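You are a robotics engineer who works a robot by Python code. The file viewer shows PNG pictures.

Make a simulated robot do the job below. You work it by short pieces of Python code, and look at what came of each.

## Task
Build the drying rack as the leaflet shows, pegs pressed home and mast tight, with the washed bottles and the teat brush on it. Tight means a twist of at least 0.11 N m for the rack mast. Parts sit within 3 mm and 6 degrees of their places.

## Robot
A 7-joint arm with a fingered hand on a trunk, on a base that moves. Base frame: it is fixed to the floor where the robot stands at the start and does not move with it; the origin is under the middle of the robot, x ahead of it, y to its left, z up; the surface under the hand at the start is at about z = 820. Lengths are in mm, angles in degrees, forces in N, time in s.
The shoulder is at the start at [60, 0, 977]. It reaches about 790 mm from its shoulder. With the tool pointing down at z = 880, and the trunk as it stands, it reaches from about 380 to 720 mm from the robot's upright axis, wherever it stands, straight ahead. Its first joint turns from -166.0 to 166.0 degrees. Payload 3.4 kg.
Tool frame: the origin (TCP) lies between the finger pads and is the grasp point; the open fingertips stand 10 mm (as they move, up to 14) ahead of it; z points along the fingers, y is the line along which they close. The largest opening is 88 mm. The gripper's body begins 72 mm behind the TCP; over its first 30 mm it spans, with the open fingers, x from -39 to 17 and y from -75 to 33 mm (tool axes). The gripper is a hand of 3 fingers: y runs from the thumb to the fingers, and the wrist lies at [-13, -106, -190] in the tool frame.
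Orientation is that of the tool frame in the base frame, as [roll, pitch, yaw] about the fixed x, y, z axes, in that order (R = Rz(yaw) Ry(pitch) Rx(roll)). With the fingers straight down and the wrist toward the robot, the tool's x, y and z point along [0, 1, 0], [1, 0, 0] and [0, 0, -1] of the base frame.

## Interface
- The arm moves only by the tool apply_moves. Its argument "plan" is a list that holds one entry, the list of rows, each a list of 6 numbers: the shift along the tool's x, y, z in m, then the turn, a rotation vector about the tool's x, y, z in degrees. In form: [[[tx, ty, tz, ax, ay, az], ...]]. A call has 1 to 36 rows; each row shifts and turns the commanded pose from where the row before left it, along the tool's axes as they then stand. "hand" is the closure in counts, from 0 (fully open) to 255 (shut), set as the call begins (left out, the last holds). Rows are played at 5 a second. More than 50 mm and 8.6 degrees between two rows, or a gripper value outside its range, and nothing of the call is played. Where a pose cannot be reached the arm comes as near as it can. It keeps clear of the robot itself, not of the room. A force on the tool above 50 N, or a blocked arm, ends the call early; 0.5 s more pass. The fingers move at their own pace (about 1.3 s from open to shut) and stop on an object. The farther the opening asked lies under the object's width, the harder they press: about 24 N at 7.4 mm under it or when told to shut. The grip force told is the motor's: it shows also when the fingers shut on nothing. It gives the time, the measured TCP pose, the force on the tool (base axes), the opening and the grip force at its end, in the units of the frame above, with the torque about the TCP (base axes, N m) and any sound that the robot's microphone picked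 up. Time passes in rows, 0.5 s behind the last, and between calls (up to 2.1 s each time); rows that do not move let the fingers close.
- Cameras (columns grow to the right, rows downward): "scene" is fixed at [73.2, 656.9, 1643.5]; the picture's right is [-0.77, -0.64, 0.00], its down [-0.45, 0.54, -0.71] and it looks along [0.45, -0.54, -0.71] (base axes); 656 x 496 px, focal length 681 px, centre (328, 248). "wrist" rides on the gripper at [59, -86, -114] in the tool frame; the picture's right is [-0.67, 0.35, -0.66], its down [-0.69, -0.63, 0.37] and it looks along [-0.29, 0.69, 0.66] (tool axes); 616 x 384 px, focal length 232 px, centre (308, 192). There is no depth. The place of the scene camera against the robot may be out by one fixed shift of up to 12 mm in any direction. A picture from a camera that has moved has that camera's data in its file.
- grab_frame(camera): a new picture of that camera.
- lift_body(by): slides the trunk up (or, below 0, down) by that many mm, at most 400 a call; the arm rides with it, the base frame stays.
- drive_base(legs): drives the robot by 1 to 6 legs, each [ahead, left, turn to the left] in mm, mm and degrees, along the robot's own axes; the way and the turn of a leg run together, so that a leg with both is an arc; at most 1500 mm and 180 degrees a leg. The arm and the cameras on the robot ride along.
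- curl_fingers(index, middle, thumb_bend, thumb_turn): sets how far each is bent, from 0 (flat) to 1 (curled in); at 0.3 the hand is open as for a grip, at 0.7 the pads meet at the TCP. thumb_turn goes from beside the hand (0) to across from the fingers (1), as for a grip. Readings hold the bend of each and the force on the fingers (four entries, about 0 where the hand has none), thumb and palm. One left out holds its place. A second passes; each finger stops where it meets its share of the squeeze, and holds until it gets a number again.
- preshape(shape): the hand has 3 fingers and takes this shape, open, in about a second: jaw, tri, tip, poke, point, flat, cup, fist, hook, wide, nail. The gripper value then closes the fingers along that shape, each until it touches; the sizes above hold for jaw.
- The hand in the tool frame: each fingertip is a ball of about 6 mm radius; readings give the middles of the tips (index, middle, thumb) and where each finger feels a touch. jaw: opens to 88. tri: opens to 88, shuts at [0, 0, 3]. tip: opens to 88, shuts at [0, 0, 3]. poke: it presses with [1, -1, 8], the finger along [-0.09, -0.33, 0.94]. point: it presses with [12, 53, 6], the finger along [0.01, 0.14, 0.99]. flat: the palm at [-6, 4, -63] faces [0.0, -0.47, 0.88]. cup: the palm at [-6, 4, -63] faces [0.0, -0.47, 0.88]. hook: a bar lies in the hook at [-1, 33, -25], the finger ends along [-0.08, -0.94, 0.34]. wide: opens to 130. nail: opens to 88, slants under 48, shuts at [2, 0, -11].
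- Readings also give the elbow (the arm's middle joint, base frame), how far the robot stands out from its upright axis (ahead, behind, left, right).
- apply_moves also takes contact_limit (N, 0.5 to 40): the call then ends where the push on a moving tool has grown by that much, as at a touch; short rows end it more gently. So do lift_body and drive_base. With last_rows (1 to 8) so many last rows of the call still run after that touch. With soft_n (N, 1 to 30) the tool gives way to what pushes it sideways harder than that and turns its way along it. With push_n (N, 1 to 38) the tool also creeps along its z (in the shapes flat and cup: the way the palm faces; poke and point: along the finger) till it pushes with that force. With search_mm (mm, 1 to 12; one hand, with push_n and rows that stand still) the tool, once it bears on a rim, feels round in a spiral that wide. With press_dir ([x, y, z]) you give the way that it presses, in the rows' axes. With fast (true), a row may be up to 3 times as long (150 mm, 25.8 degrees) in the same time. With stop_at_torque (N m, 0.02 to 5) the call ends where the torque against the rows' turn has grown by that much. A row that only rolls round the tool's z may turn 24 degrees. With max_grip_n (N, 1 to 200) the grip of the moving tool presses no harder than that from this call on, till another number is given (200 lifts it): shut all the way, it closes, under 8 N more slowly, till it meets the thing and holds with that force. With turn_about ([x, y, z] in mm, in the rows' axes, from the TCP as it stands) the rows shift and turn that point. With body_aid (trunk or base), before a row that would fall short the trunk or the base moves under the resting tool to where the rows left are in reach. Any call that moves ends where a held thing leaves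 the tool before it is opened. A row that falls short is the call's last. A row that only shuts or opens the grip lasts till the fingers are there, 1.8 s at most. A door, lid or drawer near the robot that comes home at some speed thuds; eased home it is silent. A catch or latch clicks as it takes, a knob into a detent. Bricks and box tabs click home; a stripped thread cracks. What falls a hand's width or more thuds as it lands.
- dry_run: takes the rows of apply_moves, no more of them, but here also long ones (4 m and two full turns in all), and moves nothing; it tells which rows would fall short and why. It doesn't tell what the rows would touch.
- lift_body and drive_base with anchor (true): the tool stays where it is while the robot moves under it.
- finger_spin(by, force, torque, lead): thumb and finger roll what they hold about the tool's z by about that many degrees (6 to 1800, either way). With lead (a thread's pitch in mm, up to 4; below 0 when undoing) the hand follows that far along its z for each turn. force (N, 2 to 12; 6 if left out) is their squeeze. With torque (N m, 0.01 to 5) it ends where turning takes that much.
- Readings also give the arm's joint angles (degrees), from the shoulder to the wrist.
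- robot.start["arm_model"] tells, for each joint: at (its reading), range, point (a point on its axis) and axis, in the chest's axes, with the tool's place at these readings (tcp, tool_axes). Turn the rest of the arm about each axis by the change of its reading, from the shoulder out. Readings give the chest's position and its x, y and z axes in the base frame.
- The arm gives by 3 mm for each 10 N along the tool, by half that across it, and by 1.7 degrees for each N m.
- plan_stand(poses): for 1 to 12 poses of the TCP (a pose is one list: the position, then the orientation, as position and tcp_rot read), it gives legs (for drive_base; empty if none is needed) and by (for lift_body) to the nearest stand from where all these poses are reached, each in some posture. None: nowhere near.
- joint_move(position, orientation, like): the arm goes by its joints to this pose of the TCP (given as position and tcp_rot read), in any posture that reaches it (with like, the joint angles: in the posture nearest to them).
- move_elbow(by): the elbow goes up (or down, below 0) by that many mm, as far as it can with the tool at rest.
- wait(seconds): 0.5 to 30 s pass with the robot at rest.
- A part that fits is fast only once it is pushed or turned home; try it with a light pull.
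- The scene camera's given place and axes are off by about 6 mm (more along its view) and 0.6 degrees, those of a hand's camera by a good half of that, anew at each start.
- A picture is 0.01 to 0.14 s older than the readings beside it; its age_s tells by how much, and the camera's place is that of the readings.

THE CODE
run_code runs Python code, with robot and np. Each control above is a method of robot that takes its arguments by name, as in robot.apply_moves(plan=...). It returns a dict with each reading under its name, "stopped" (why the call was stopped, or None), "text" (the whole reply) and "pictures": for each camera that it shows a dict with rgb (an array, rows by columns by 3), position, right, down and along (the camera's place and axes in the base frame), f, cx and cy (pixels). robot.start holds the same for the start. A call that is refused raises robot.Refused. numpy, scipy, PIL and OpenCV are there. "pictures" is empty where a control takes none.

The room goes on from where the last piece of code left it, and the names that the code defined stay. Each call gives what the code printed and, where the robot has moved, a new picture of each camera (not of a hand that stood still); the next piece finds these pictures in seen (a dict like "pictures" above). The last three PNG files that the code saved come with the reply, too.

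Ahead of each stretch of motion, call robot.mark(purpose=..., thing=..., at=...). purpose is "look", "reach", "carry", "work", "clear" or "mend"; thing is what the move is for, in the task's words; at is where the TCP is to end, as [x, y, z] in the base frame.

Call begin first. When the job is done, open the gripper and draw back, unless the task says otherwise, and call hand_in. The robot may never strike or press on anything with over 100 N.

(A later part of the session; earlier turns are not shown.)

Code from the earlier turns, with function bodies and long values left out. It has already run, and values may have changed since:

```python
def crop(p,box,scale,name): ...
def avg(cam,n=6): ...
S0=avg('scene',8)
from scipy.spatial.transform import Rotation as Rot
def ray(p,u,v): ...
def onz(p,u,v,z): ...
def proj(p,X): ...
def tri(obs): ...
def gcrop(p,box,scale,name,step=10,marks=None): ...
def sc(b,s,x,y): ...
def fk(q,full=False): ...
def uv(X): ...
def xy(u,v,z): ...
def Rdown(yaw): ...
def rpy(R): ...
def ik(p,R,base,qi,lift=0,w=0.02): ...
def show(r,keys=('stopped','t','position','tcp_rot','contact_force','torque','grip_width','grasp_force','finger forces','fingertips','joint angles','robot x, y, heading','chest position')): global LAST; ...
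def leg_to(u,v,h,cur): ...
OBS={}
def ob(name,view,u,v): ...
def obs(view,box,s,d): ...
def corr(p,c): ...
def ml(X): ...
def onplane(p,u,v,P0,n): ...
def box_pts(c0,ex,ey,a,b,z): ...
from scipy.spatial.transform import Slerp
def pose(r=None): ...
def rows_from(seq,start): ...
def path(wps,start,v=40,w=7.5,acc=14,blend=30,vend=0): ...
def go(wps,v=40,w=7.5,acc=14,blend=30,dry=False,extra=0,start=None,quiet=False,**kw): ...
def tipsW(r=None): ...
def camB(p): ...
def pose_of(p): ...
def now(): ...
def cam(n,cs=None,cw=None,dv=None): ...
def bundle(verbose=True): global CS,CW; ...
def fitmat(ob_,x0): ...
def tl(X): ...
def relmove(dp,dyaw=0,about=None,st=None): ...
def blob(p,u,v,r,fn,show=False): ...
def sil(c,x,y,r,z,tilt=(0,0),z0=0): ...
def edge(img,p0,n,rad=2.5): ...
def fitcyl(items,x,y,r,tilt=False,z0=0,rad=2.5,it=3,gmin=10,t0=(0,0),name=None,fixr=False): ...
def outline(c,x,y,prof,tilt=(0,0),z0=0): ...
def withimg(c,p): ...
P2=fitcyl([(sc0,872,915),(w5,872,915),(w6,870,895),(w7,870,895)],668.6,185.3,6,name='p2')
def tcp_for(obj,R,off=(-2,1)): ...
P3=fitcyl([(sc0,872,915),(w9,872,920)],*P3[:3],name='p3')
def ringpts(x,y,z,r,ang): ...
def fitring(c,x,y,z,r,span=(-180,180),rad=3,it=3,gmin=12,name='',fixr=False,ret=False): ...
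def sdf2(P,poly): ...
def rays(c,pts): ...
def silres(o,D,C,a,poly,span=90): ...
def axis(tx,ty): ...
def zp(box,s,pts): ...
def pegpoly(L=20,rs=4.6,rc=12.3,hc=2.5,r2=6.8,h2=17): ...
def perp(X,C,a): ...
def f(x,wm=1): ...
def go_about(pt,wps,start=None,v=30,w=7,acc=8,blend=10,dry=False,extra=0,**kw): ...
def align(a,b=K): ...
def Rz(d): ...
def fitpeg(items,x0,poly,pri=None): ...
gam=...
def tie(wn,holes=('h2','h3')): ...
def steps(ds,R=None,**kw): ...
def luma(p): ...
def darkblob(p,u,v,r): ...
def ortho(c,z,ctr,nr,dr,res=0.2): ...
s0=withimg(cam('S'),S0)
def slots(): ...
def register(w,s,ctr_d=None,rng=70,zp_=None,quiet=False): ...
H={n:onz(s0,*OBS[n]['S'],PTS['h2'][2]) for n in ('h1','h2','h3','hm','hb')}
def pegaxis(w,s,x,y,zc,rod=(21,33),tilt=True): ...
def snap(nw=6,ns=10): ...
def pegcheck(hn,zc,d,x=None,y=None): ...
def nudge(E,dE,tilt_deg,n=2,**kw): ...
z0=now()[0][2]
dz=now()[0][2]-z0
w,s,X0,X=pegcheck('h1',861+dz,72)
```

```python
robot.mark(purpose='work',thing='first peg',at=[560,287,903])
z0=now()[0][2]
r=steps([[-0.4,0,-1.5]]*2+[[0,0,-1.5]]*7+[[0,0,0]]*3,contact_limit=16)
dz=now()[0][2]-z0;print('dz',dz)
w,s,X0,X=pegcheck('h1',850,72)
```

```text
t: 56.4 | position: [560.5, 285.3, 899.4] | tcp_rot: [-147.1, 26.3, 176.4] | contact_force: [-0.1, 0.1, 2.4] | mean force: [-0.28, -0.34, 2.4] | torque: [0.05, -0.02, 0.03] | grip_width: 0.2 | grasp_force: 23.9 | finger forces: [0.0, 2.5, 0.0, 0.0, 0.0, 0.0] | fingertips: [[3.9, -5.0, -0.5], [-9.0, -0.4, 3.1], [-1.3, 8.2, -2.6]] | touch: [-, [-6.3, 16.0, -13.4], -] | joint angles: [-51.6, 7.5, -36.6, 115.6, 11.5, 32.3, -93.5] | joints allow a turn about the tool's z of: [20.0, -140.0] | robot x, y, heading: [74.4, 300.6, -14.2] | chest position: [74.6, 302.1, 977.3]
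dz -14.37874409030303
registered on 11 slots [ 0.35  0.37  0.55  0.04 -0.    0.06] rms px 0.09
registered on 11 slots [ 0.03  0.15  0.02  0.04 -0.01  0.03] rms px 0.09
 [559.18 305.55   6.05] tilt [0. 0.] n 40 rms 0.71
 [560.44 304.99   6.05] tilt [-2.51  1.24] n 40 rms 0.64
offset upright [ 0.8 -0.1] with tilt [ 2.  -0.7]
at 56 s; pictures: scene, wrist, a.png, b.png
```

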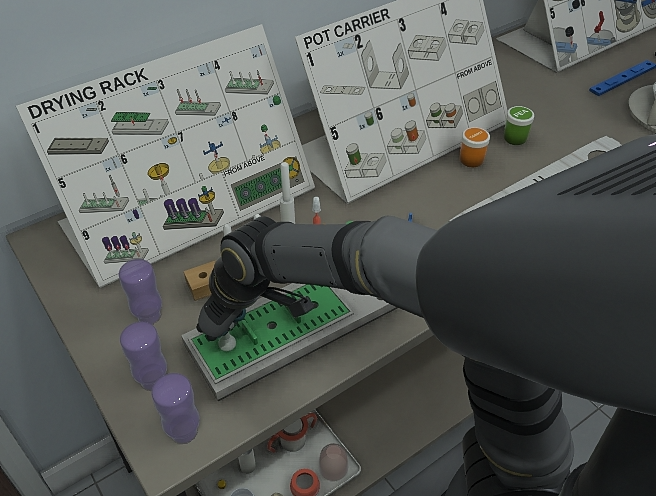

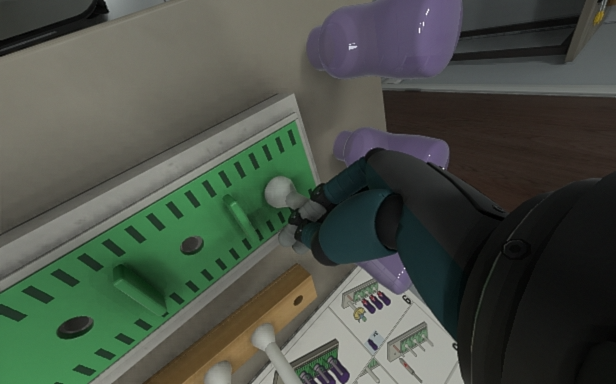

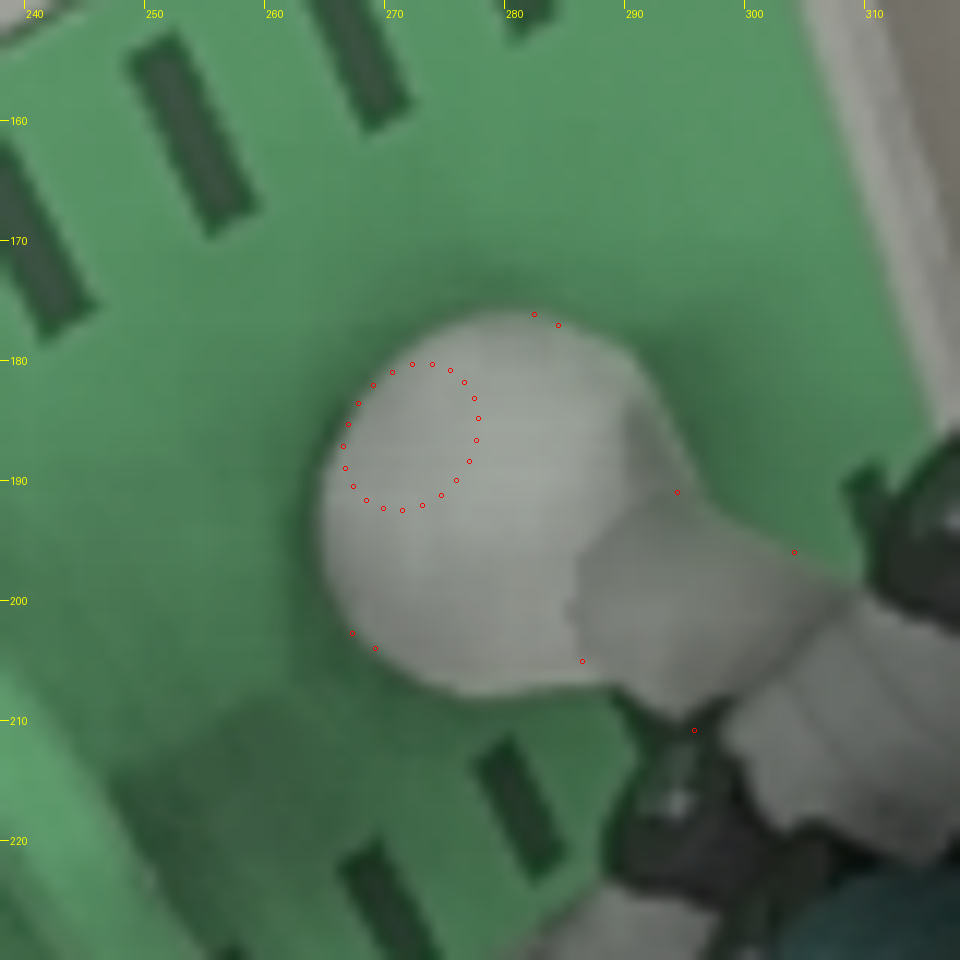

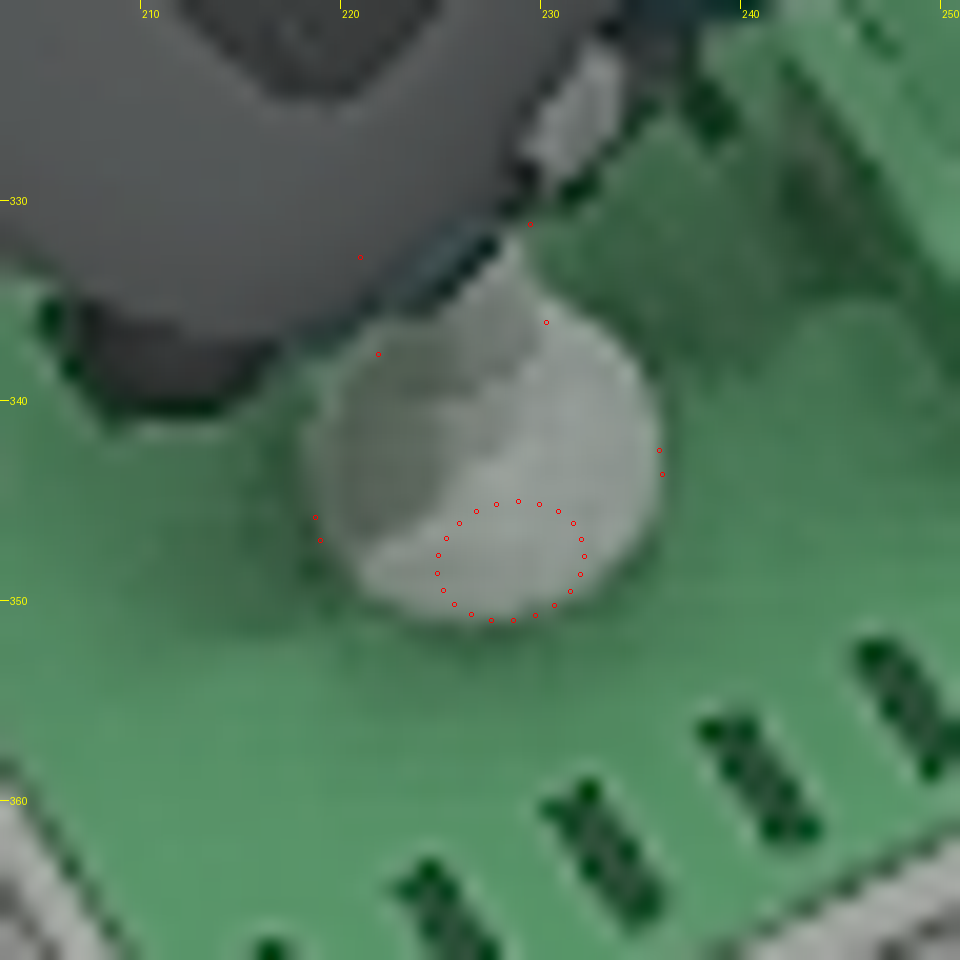

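```python
robot.mark(purpose='clear',thing='first peg',at=[560,286,955])
r=steps([[0,0,2],[0,0,3],[0,0,4],[0,0,4],[0,0,4],[0,0,0],[0,0,0]])
w,s,X0,X=pegcheck('h1',854.5,72)
```

```text
t: 58.0 | position: [559.3, 285.6, 915.6] | tcp_rot: [-147.0, 26.2, 176.4] | contact_force: [-0.1, -0.5, -1.5] | mean force: [-0.78, 0.09, -1.58] | torque: [-0.01, -0.02, -0.01] | grip_width: 0.2 | grasp_force: 23.6 | finger forces: [0.0, 0.1, 0.0, 0.0, 0.1, 0.0] | fingertips: [[3.9, -5.0, -0.5], [-9.0, -0.4, 3.1], [-1.3, 8.2, -2.6]] | joint angles: [-52.3, 5.8, -36.9, 114.0, 8.6, 35.2, -91.1] | joints allow a turn about the tool's z of: [20.0, -140.0] | robot x, y, heading: [74.4, 300.6, -14.2] | chest position: [74.8, 302.1, 977.3]
registered on 8 slots [-0.96 -0.2   0.92 -0.02 -0.02  0.04] rms px 0.05
registered on 13 slots [-0.11  0.16  0.32  0.04 -0.02  0.08] rms px 0.12
 [560.48 306.02   6.28] tilt [0. 0.] n 40 rms 0.47
 [559.8  305.05   6.21] tilt [1.59 2.08] n 40 rms 0.21
offset upright [2.1 0.4] with tilt [ 1.4 -0.6]
at 58 s; pictures: scene, wrist, a.png, b.png
```

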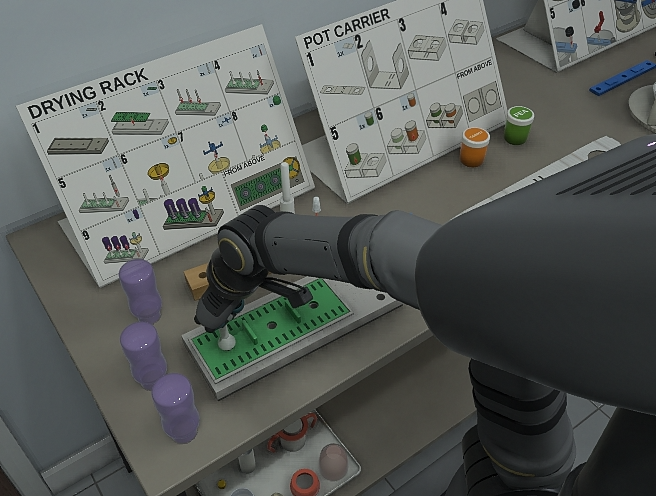

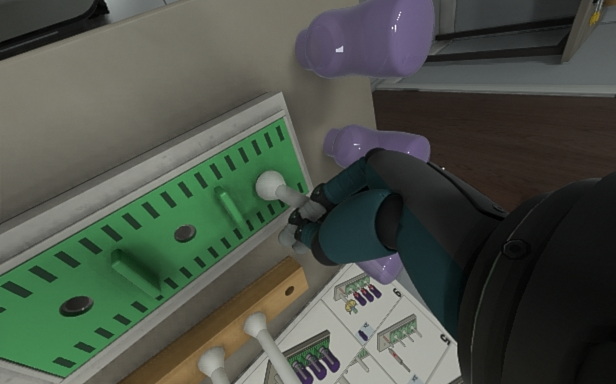

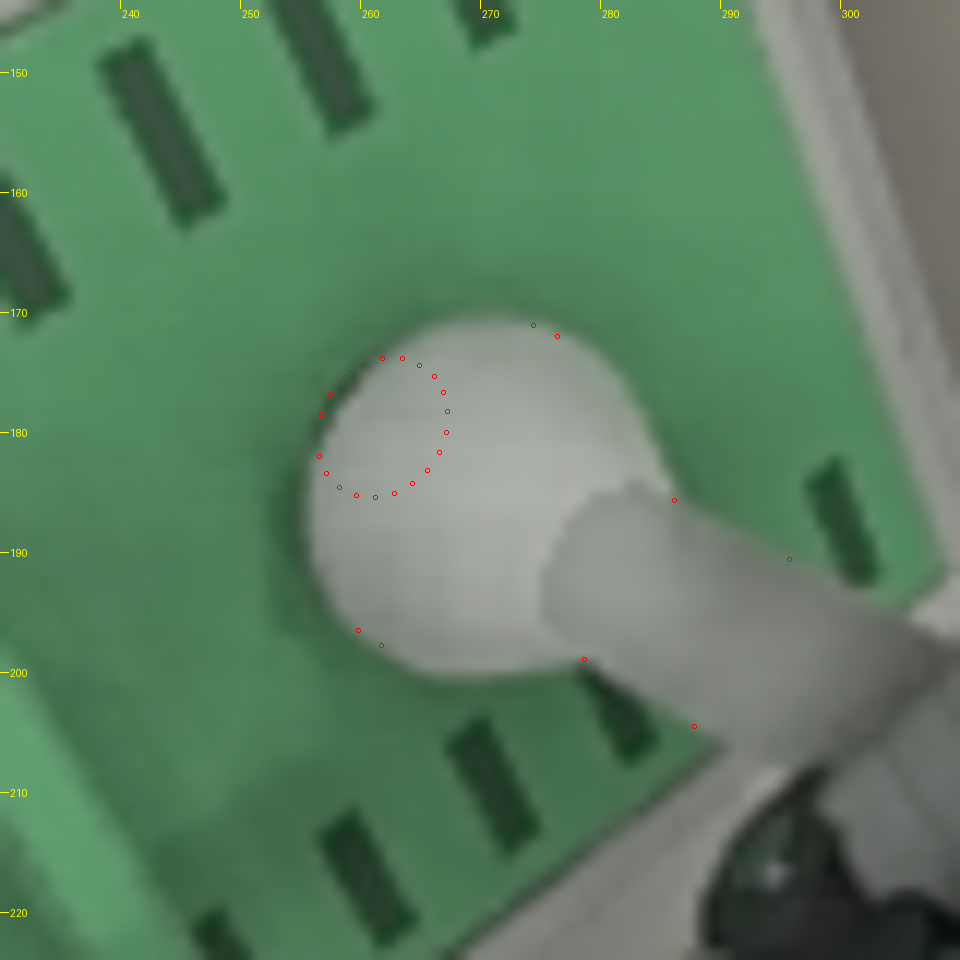

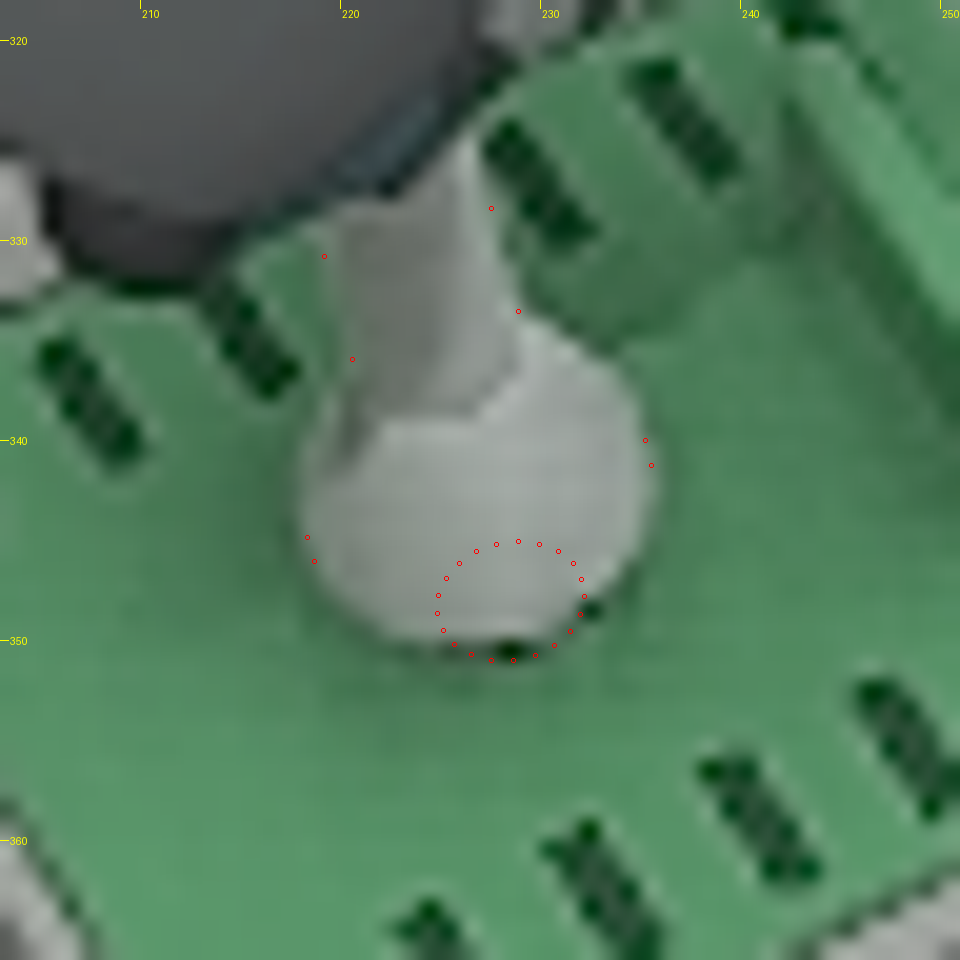

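```python
r=steps([[0,0,3],[0,0,5],[0,0,6],[0,0,7],[0,0,8],[0,0,9],[0,0,8],[0,0,5]])
w,s,X0,X=pegcheck('h1',855.5,72)
```

```text
t: 60.1 | position: [560.4, 287.2, 963.5] | tcp_rot: [-147.0, 26.2, 176.4] | contact_force: [-0.5, 0.6, -0.3] | torque: [0.01, 0.0, 0.0] | grip_width: 0.2 | grasp_force: 24.2 | finger forces: [0.1, 0.0, 0.0, 0.0, 0.0, 0.0] | fingertips: [[3.9, -5.0, -0.5], [-9.0, -0.4, 3.1], [-1.3, 8.2, -2.6]] | joint angles: [-52.7, 1.7, -36.3, 108.3, 3.5, 43.9, -86.8] | joints allow a turn about the tool's z of: [30.0, -120.0] | robot x, y, heading: [74.4, 300.6, -14.2] | chest position: [74.8, 302.2, 977.3]
registered on 13 slots [ 0.23  0.57  1.46 -0.02  0.02  0.02] rms px 0.09
registered on 14 slots [-0.02  0.01  0.06  0.01 -0.   -0.01] rms px 0.09
 [559.04 307.51   6.4 ] tilt [0. 0.] n 40 rms 0.87
 [559.87 305.09   6.12] tilt [-0.87  4.56] n 40 rms 0.52
offset upright [0.6 1.9] with tilt [ 1.5 -0.6]
at 60 s; pictures: scene, wrist, a.png, b.png
```

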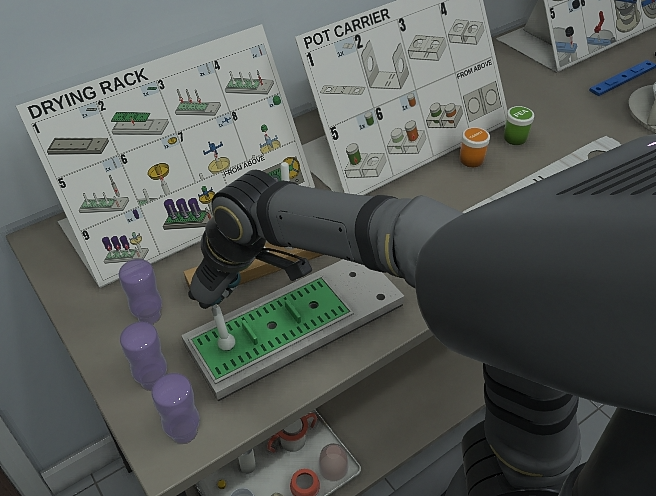

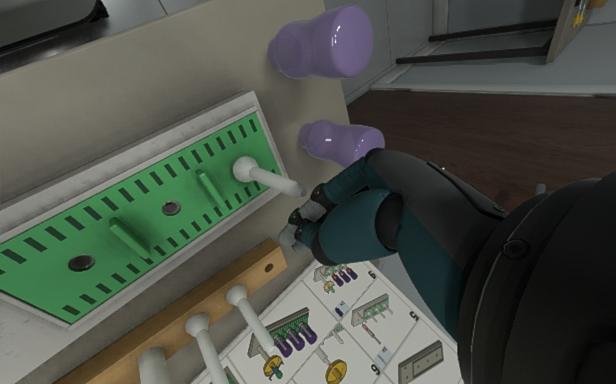

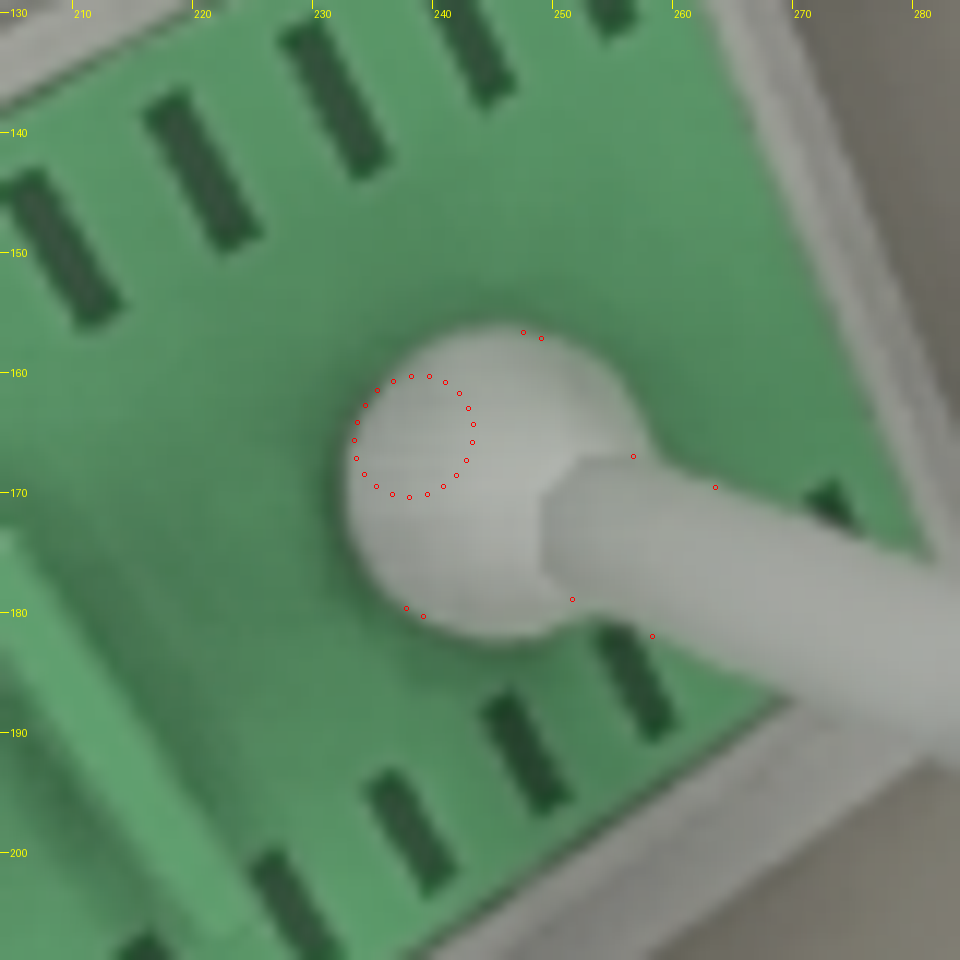

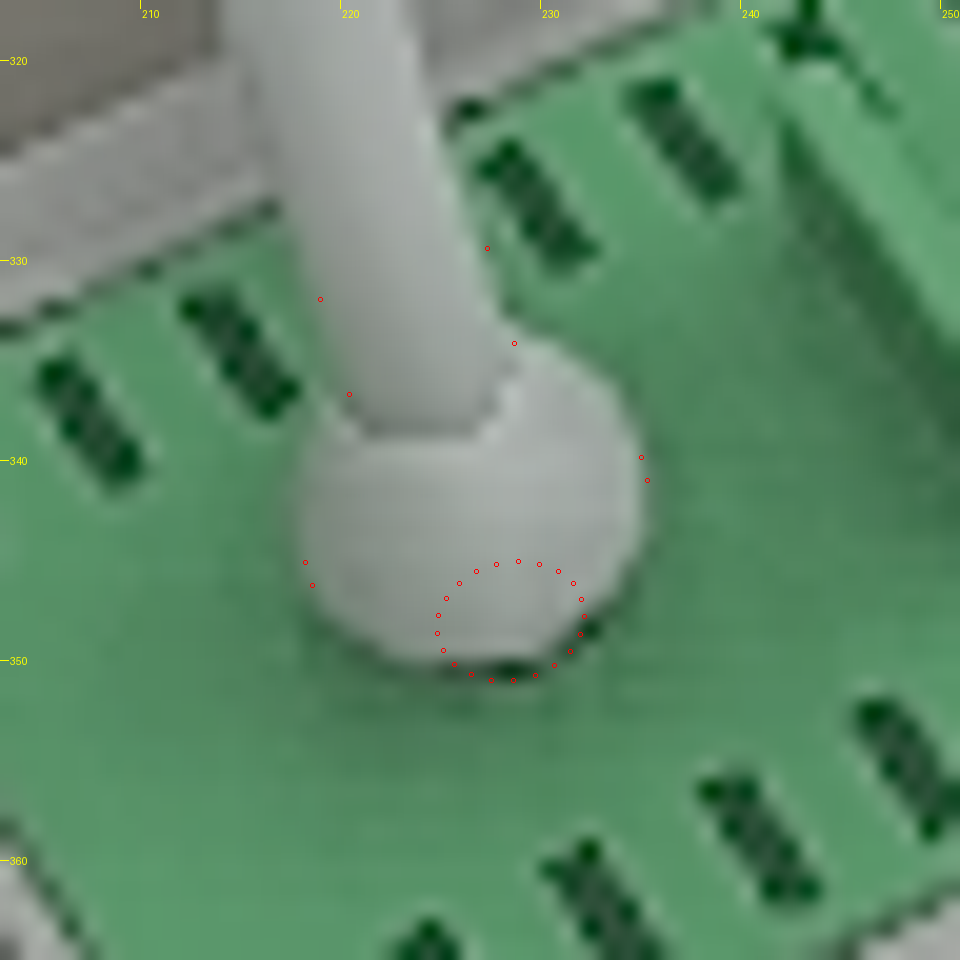

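```python
X=fitcyl([(w,880,930),(s,880,925),(w,856.5,859,6.4),(s,856.5,859,6.4)],559.5,305.3,6,tilt=True,z0=845,t0=np.radians([-0.5,4]),rad=3,it=4)
def ax_at(X,z,z0=845): return np.array([X[0]+X[3]*(z-z0),X[1]+X[4]*(z-z0),z])
print(ax_at(X,915),ax_at(X,943))
pr=[(856.5,12.4),(880,6),(900,6),(920,6),(936,6),(943,3)]
gcrop(gam(w),(225,145,315,210),12,'a.png',marks=outline(w,X[0],X[1],pr,X[3:],845))
gcrop(s,(195,285,255,360),13,'b.png',marks=outline(s,X[0],X[1],pr,X[3:],845))
```

```text
[559.73 304.94   5.88] tilt [-0.61  5.01] n 110 rms 0.47
[559.  311.1 915. ] [558.7 313.5 943. ]
at 60 s; pictures: a.png, b.png
```

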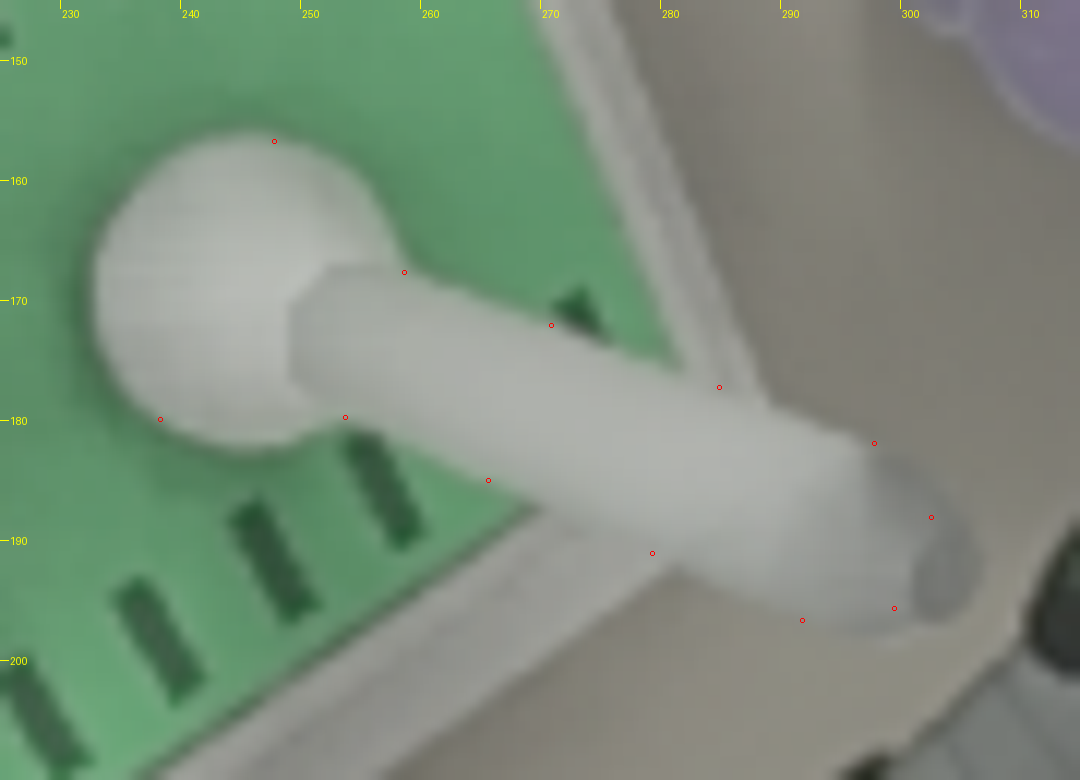

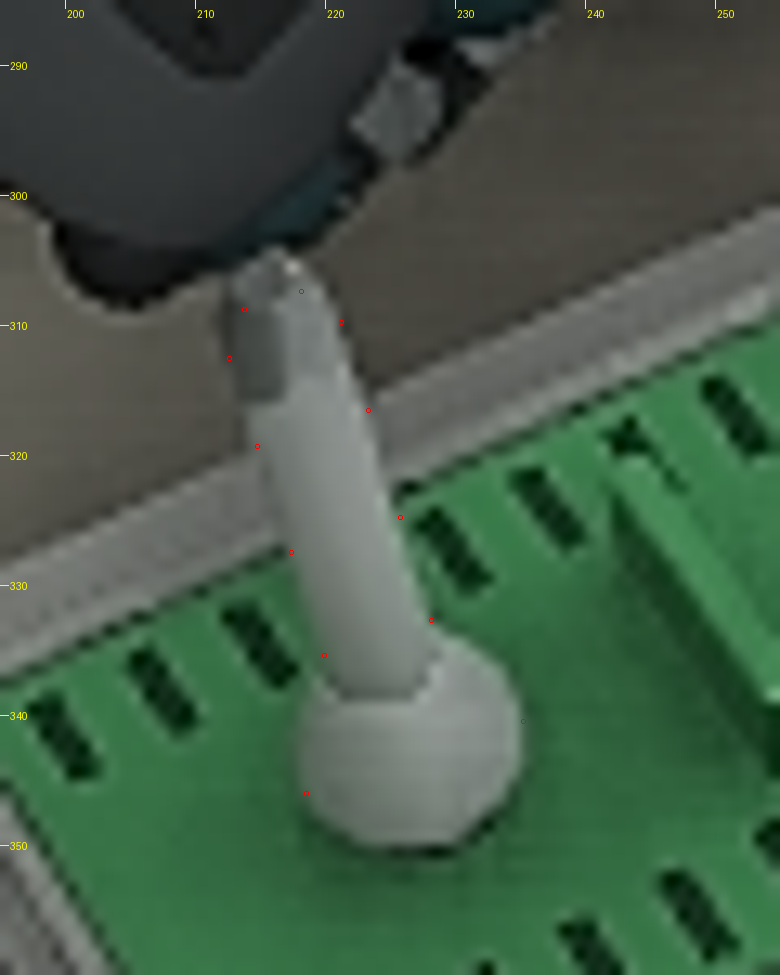

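```python
Ri=Rdown(65);OFF=(-1.5,1.2)
g=tcp_for(H['h1']+[0.3,3.5,0],Ri,OFF)
robot.mark(purpose='mend',thing='first peg',at=[float(g[0]),float(g[1]),915])
st=now();Rh=Slerp([0,1],Rot.from_matrix(np.array([st[1],Ri])))(0.35).as_matrix()
r=go([(st[0]+[0,3,17],Rh),(g+[0,2,972],Ri),(g+[0,0,915],Ri)],start=st,v=28,acc=8,blend=10,hand=150)
w,s,n=snap();gcrop(gam(w),(200,160,380,310),6,'a.png',marks=proj(w,tipsW()))
p,R=now();print(R.T@(ax_at(X,912)-p))
```

```text
t: 62.6 | position: [558.6, 308.8, 915.9] | tcp_rot: [179.9, 0.0, 155.1] | contact_force: [0.5, -1.0, -0.3] | torque: [-0.02, 0.02, -0.01] | grip_width: 35.9 | grasp_force: 0.1 | finger forces: [0.0, 0.0, 0.0, 0.0, 0.1, 0.1] | fingertips: [[4.9, 23.5, 3.3], [-9.5, 23.4, 3.5], [-0.3, -25.0, 2.8]] | joint angles: [-35.1, 20.4, -38.7, 100.3, 54.6, 68.1, -104.2] | joints allow a turn about the tool's z of: [50.0, -90.0] | robot x, y, heading: [74.4, 300.6, -14.2] | chest position: [75.0, 302.1, 977.2]
   rows 11 err [1.8 0.1 0.9]
[-0.4  3.   4.3]
at 63 s; pictures: scene, wrist, a.png
```

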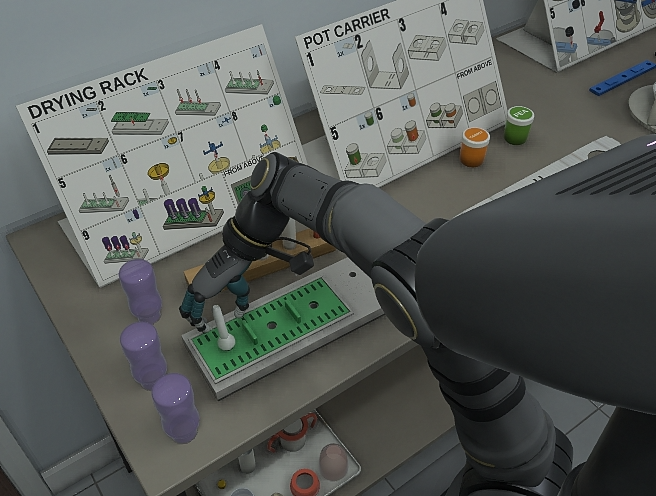

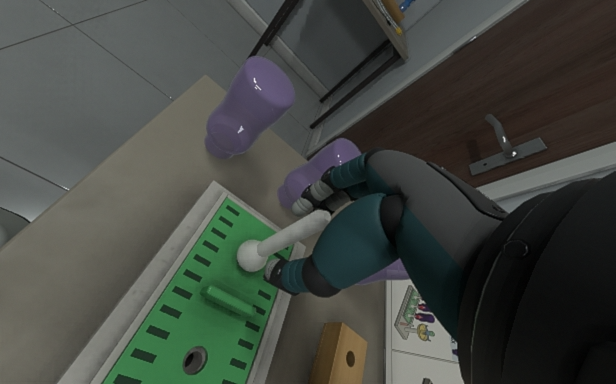

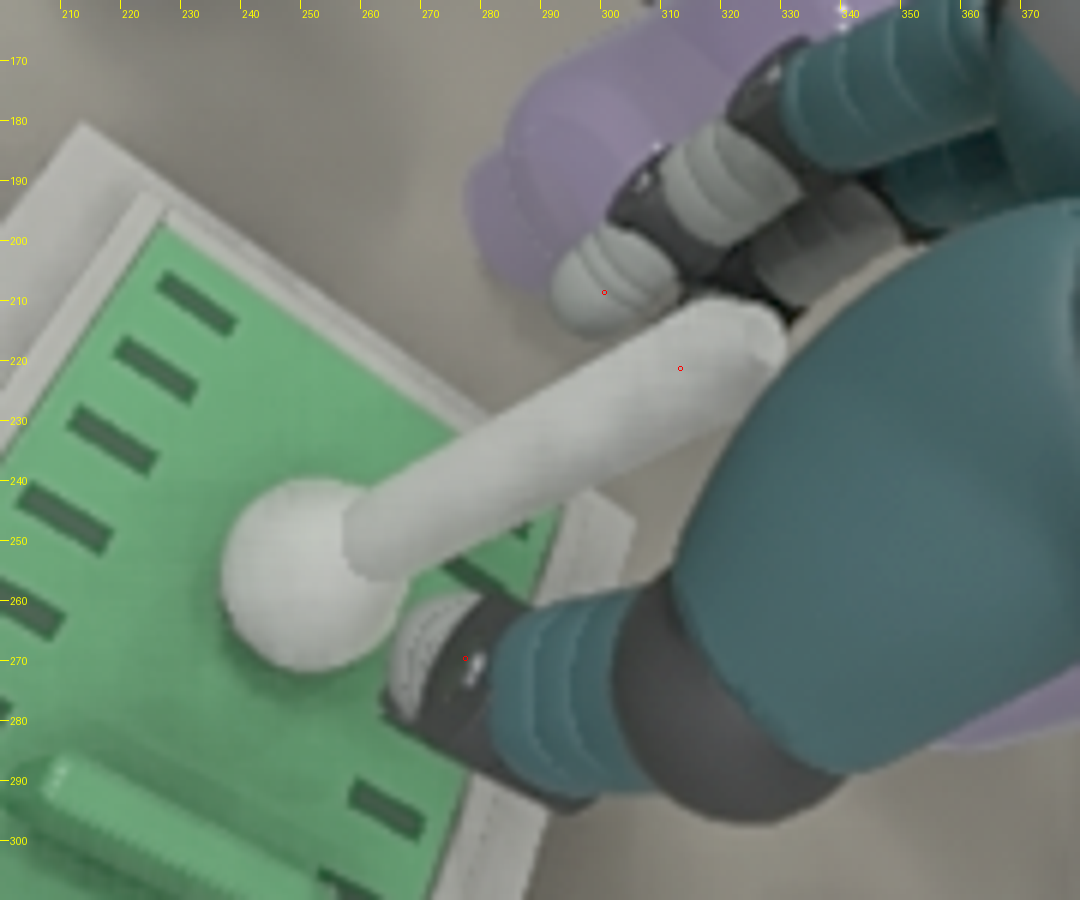

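```python
st=now();g=tcp_for(H['h1'],Ri,OFF);d=g-st[0];d[2]=0;print(d)
r=steps([[0,0,0],d/2,d/2,[0,0,0],[0,0,0]],hand=234)
```

```text
[-0.9 -3.   0. ]
t: 64.8 | position: [556.7, 305.1, 916.9] | tcp_rot: [179.9, 0.0, 155.1] | contact_force: [-0.5, 0.8, 0.6] | mean force: [-0.09, 0.28, 0.43] | torque: [0.04, 0.03, -0.01] | grip_width: 8.8 | grasp_force: 5.9 | finger forces: [3.4, 1.4, 0.1, 0.1, 3.4, 0.0] | fingertips: [[5.8, 9.5, 3.4], [-9.1, 7.7, 0.9], [-0.2, -9.4, 2.4]] | touch: [[3.6, 4.8, 2.5], [-4.6, 5.4, 2.6], [-1.4, -5.0, 1.7]] | joint angles: [-34.6, 20.4, -38.7, 100.4, 54.5, 68.4, -104.7] | joints allow a turn about the tool's z of: [50.0, -90.0] | robot x, y, heading: [74.4, 300.6, -14.2] | chest position: [74.9, 302.1, 977.3]
at 65 s; pictures: scene, wrist
```

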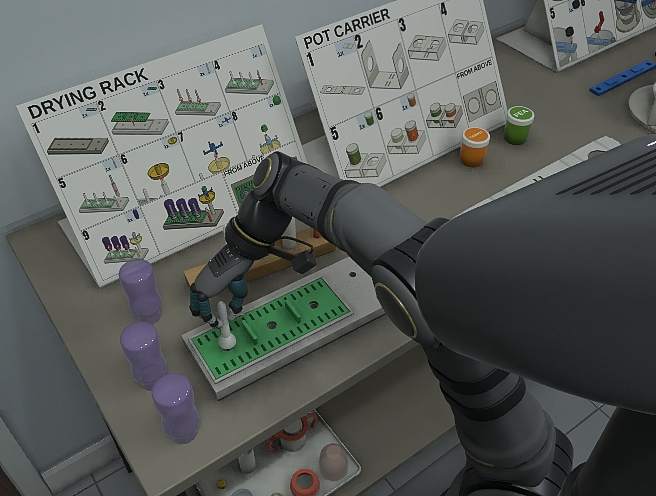

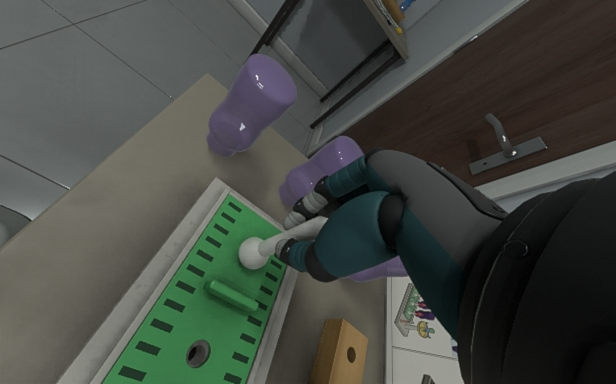

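```python
robot.mark(purpose='work',thing='first peg',at=[557,305,906])
z0=now()[0][2]
r=steps([[0,0,0]]+[[0,0,-1.5]]*9+[[0,0,0]]*2,hand=244,contact_limit=14)
print('dz',now()[0][2]-z0)
w,s,X0,X=pegcheck('h1',849,72)
```

```text
t: 67.5 | position: [557.9, 305.4, 906.8] | tcp_rot: [179.8, 0.1, 155.1] | contact_force: [-0.1, 0.2, 7.8] | mean force: [0.55, -0.12, 7.62] | torque: [0.03, -0.02, -0.02] | grip_width: 7.5 | grasp_force: 12.8 | finger forces: [11.1, 6.6, 0.0, 0.0, 12.5, 0.1] | fingertips: [[5.0, 7.8, 3.5], [-8.9, 6.5, 1.5], [0.1, -9.1, 1.6]] | touch: [[3.1, 5.4, 3.4], [-6.2, 4.2, 5.1], [-0.5, -4.6, 2.0]] | joint angles: [-34.1, 21.3, -38.0, 101.3, 55.6, 67.3, -106.2] | joints allow a turn about the tool's z of: [50.0, -110.0] | robot x, y, heading: [74.4, 300.6, -14.2] | chest position: [74.5, 302.1, 977.2] | heard: snap
dz -9.712445488400704
registered on 7 slots [-0.64  0.82  0.7  -0.02 -0.01 -0.  ] rms px 0.08
registered on 11 slots [-0.14  0.34  0.35  0.06 -0.01  0.05] rms px 0.12
 [559.38 304.92   6.12] tilt [0. 0.] n 40 rms 0.45
 [559.64 304.78   6.05] tilt [-0.94  0.53] n 40 rms 0.43
offset upright [ 1.  -0.7] with tilt [ 1.2 -0.9]
at 67 s; pictures: scene, wrist, a.png, b.png
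```

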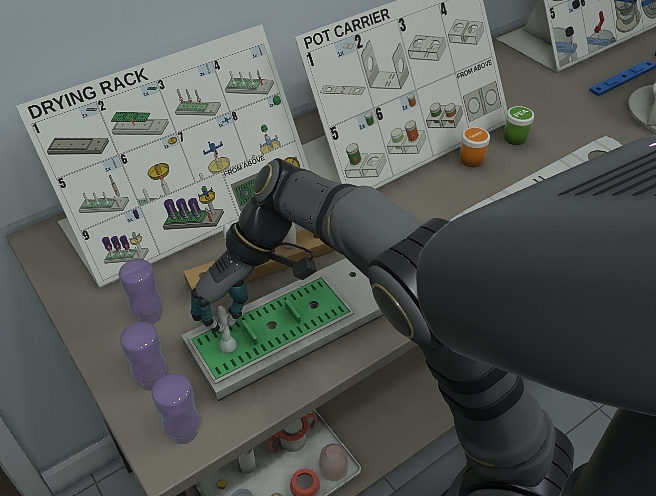

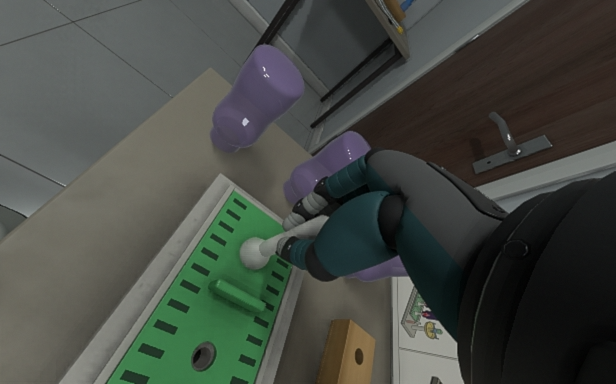

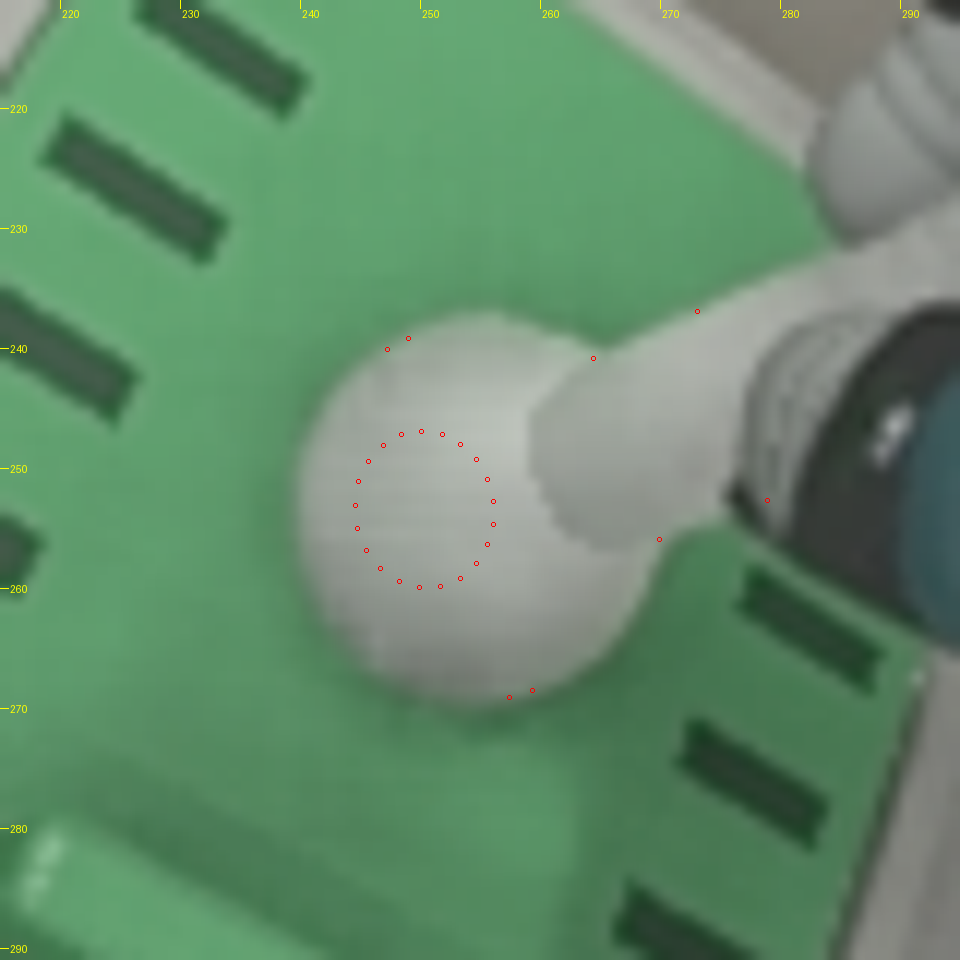

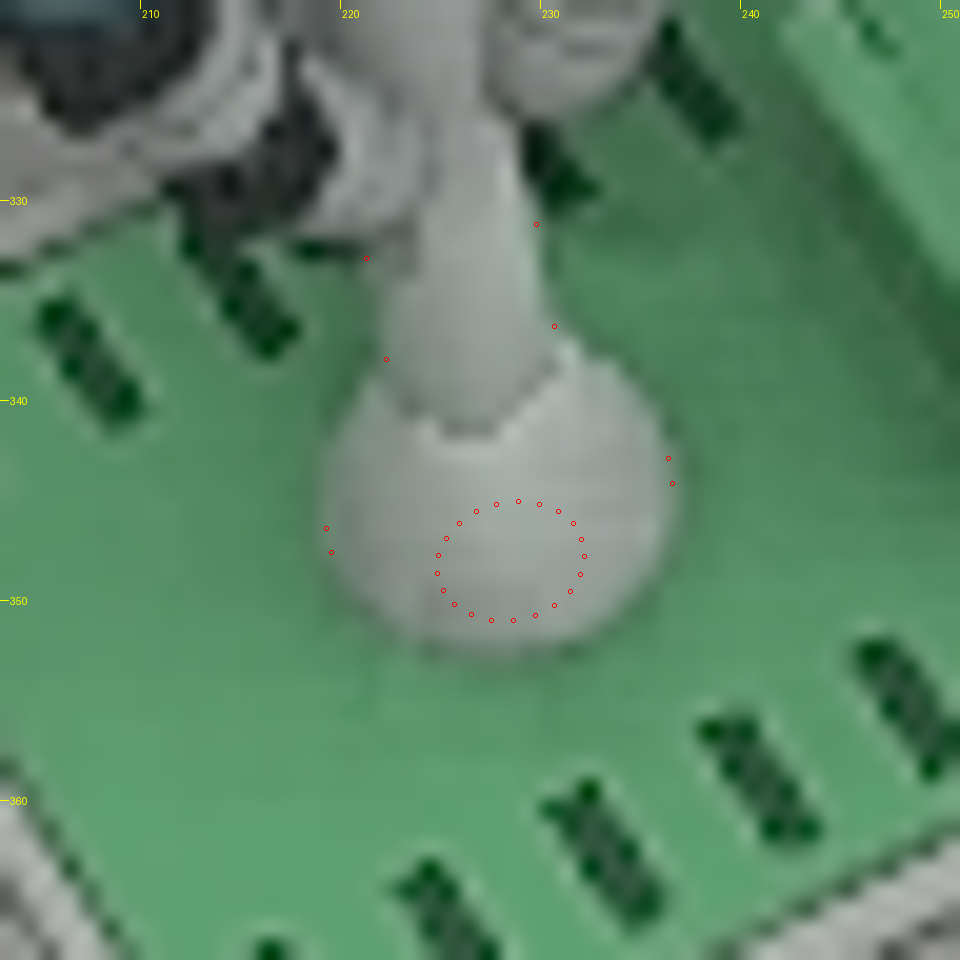

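```python
sprev=s
r=steps([[0,0,-1.0]]*3+[[0,0,0]]*2,contact_limit=8)
w,s,n=snap()
for c in (sprev,s): fitring(c,559.3,305,847.5,12.5,span=(-100,100),fixr=True)
```

```text
t: 68.6 | position: [557.2, 306.4, 905.3] | tcp_rot: [179.6, 0.2, 155.0] | contact_force: [-0.2, 0.5, 11.2] | mean force: [0.74, -0.1, 11.87] | torque: [0.04, 0.0, 0.02] | grip_width: 7.5 | grasp_force: 12.5 | finger forces: [7.2, 5.6, 0.0, 0.1, 11.0, 0.0] | fingertips: [[7.0, 7.2, 3.1], [-8.9, 6.5, 1.5], [1.3, -9.1, 2.6]] | touch: [[3.3, 5.4, 3.0], [-5.6, 5.6, 3.7], [-0.6, -4.7, 1.7]] | joint angles: [-33.9, 21.5, -37.9, 101.3, 55.8, 67.2, -106.5] | joints allow a turn about the tool's z of: [50.0, -110.0] | robot x, y, heading: [74.4, 300.6, -14.2] | chest position: [75.0, 303.3, 977.4]
 [561.22 303.35  12.5 ] n 34 rms 0.21
 [560.98 303.5   12.5 ] n 34 rms 0.24
at 69 s; pictures: scene, wrist
```

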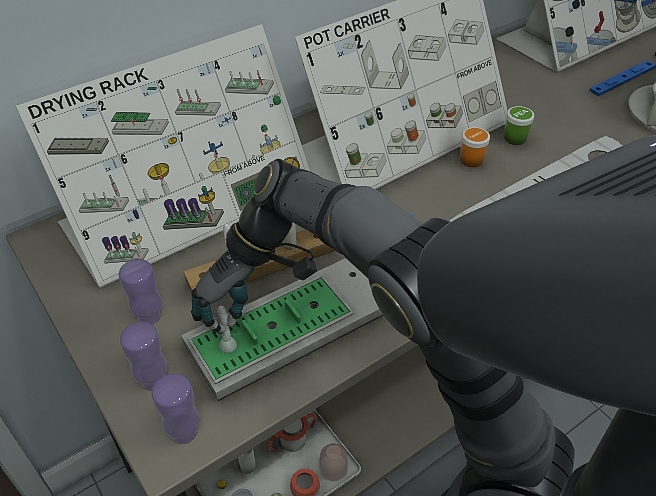

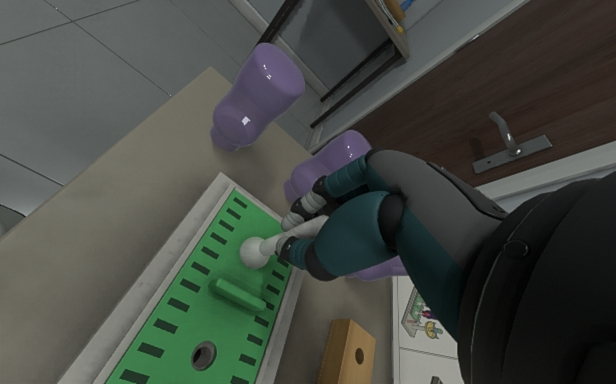

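```python
H={n:onz(s0,*OBS[n]['S'],844.1) for n in ('h1','h2','h3','hm','hb')};print(H)
sc0=withimg(cam('S'),S0);w5,w6,w7,w9,w10,w4,w0=[cam(n) for n in ('W5','W6','W7','W9','W10','W4','W0')]
P2=fitcyl([(sc0,872,915),(w5,872,915),(w6,870,895),(w7,870,895),(w10,870,915),(cam('W13'),872,915),(cam('W14'),872,900)],*P2[:3],name='p2')
P3=fitcyl([(sc0,872,915),(w9,872,920),(w10,872,920),(cam('W14'),872,885)],*P3[:3],name='p3')
Rp=Rdown(-10);g=tcp_for(P2,Rp,OFF)
robot.mark(purpose='clear',thing='first peg',at=[557,306,960])
st=now();p,R=st
seq=[(p,R)]+path([(p+[0,0,52],R)],st,v=25,acc=9,vend=20)
r=robot.apply_moves(plan=[rows_from(seq,st)],hand=150);show(r)
robot.mark(purpose='reach',thing='second peg',at=[float(g[0]),float(g[1]),905])
st=now()
r=go([(g+[0,0,965],Rp),(g+[0,0,905],Rp)],start=st,v=36,acc=8,blend=14)
w,s,n=snap()
X=fitcyl([(w,868,885)],*P2[:3],name='now');p,R=now();print(R.T@(np.r_[P2[:2],p[2]]-p),R.T@(np.r_[X[:2],p[2]]-p))
gcrop(gam(w),(200,160,380,310),6,'a.png',marks=list(proj(w,tipsW()))+outline(w,P2[0],P2[1],[(z,6) for z in (870,880,890,900,925)]+[(847,12.5)]))
```

```text
{'h1': array([559.1, 305.1, 844.1]), 'h2': array([536.7, 236.2, 844.1]), 'h3': array([514.5, 167.6, 844.1]), 'hm': array([509.1,  78.4, 844.1]), 'hb': array([446.4,  87.8, 844.1])}
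p2 [670.2  186.1    5.94] tilt [0. 0.] n 224 rms 0.43
p3 [649.8  139.62   6.1 ] tilt [0. 0.] n 137 rms 0.37
t: 72.0 | position: [558.1, 305.3, 951.7] | tcp_rot: [179.7, 0.2, 155.0] | contact_force: [0.8, -1.1, -0.2] | torque: [0.01, 0.0, -0.04] | grip_width: 36.4 | grasp_force: 0.1 | finger forces: [0.0, 0.0, 0.0, 0.0, 0.0, 0.1] | fingertips: [[4.8, 24.0, 2.8], [-8.7, 23.9, 3.2], [-0.2, -24.9, 2.9]] | joint angles: [-34.6, 17.5, -38.6, 96.9, 51.1, 71.4, -99.7] | joints allow a turn about the tool's z of: [50.0, -70.0] | robot x, y, heading: [74.4, 300.6, -14.2] | chest position: [74.9, 302.9, 977.4]
t: 75.6 | position: [668.5, 188.8, 906.9] | tcp_rot: [-179.4, 0.1, 80.5] | contact_force: [0.0, 0.4, 0.2] | torque: [0.02, 0.01, 0.0] | grip_width: 36.4 | grasp_force: 0.0 | finger forces: [0.0, 0.0, 0.0, 0.1, 0.1, 0.0] | fingertips: [[4.8, 24.0, 2.8], [-8.7, 23.9, 3.2], [-0.2, -24.9, 2.9]] | joint angles: [-40.0, 36.1, -52.8, 88.9, 51.6, 37.8, -35.7] | joints allow a turn about the tool's z of: [100.0, -80.0] | robot x, y, heading: [74.4, 300.6, -14.2] | chest position: [75.1, 302.9, 977.0]
   rows 16 err [-0.8  1.   1.9]
now [670.97 186.87   6.21] tilt [0. 0.] n 16 rms 0.15
[-2.6  2.1 -0. ] [-1.7  2.7 -0. ]
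at 76 s; pictures: scene, wrist, a.png
```

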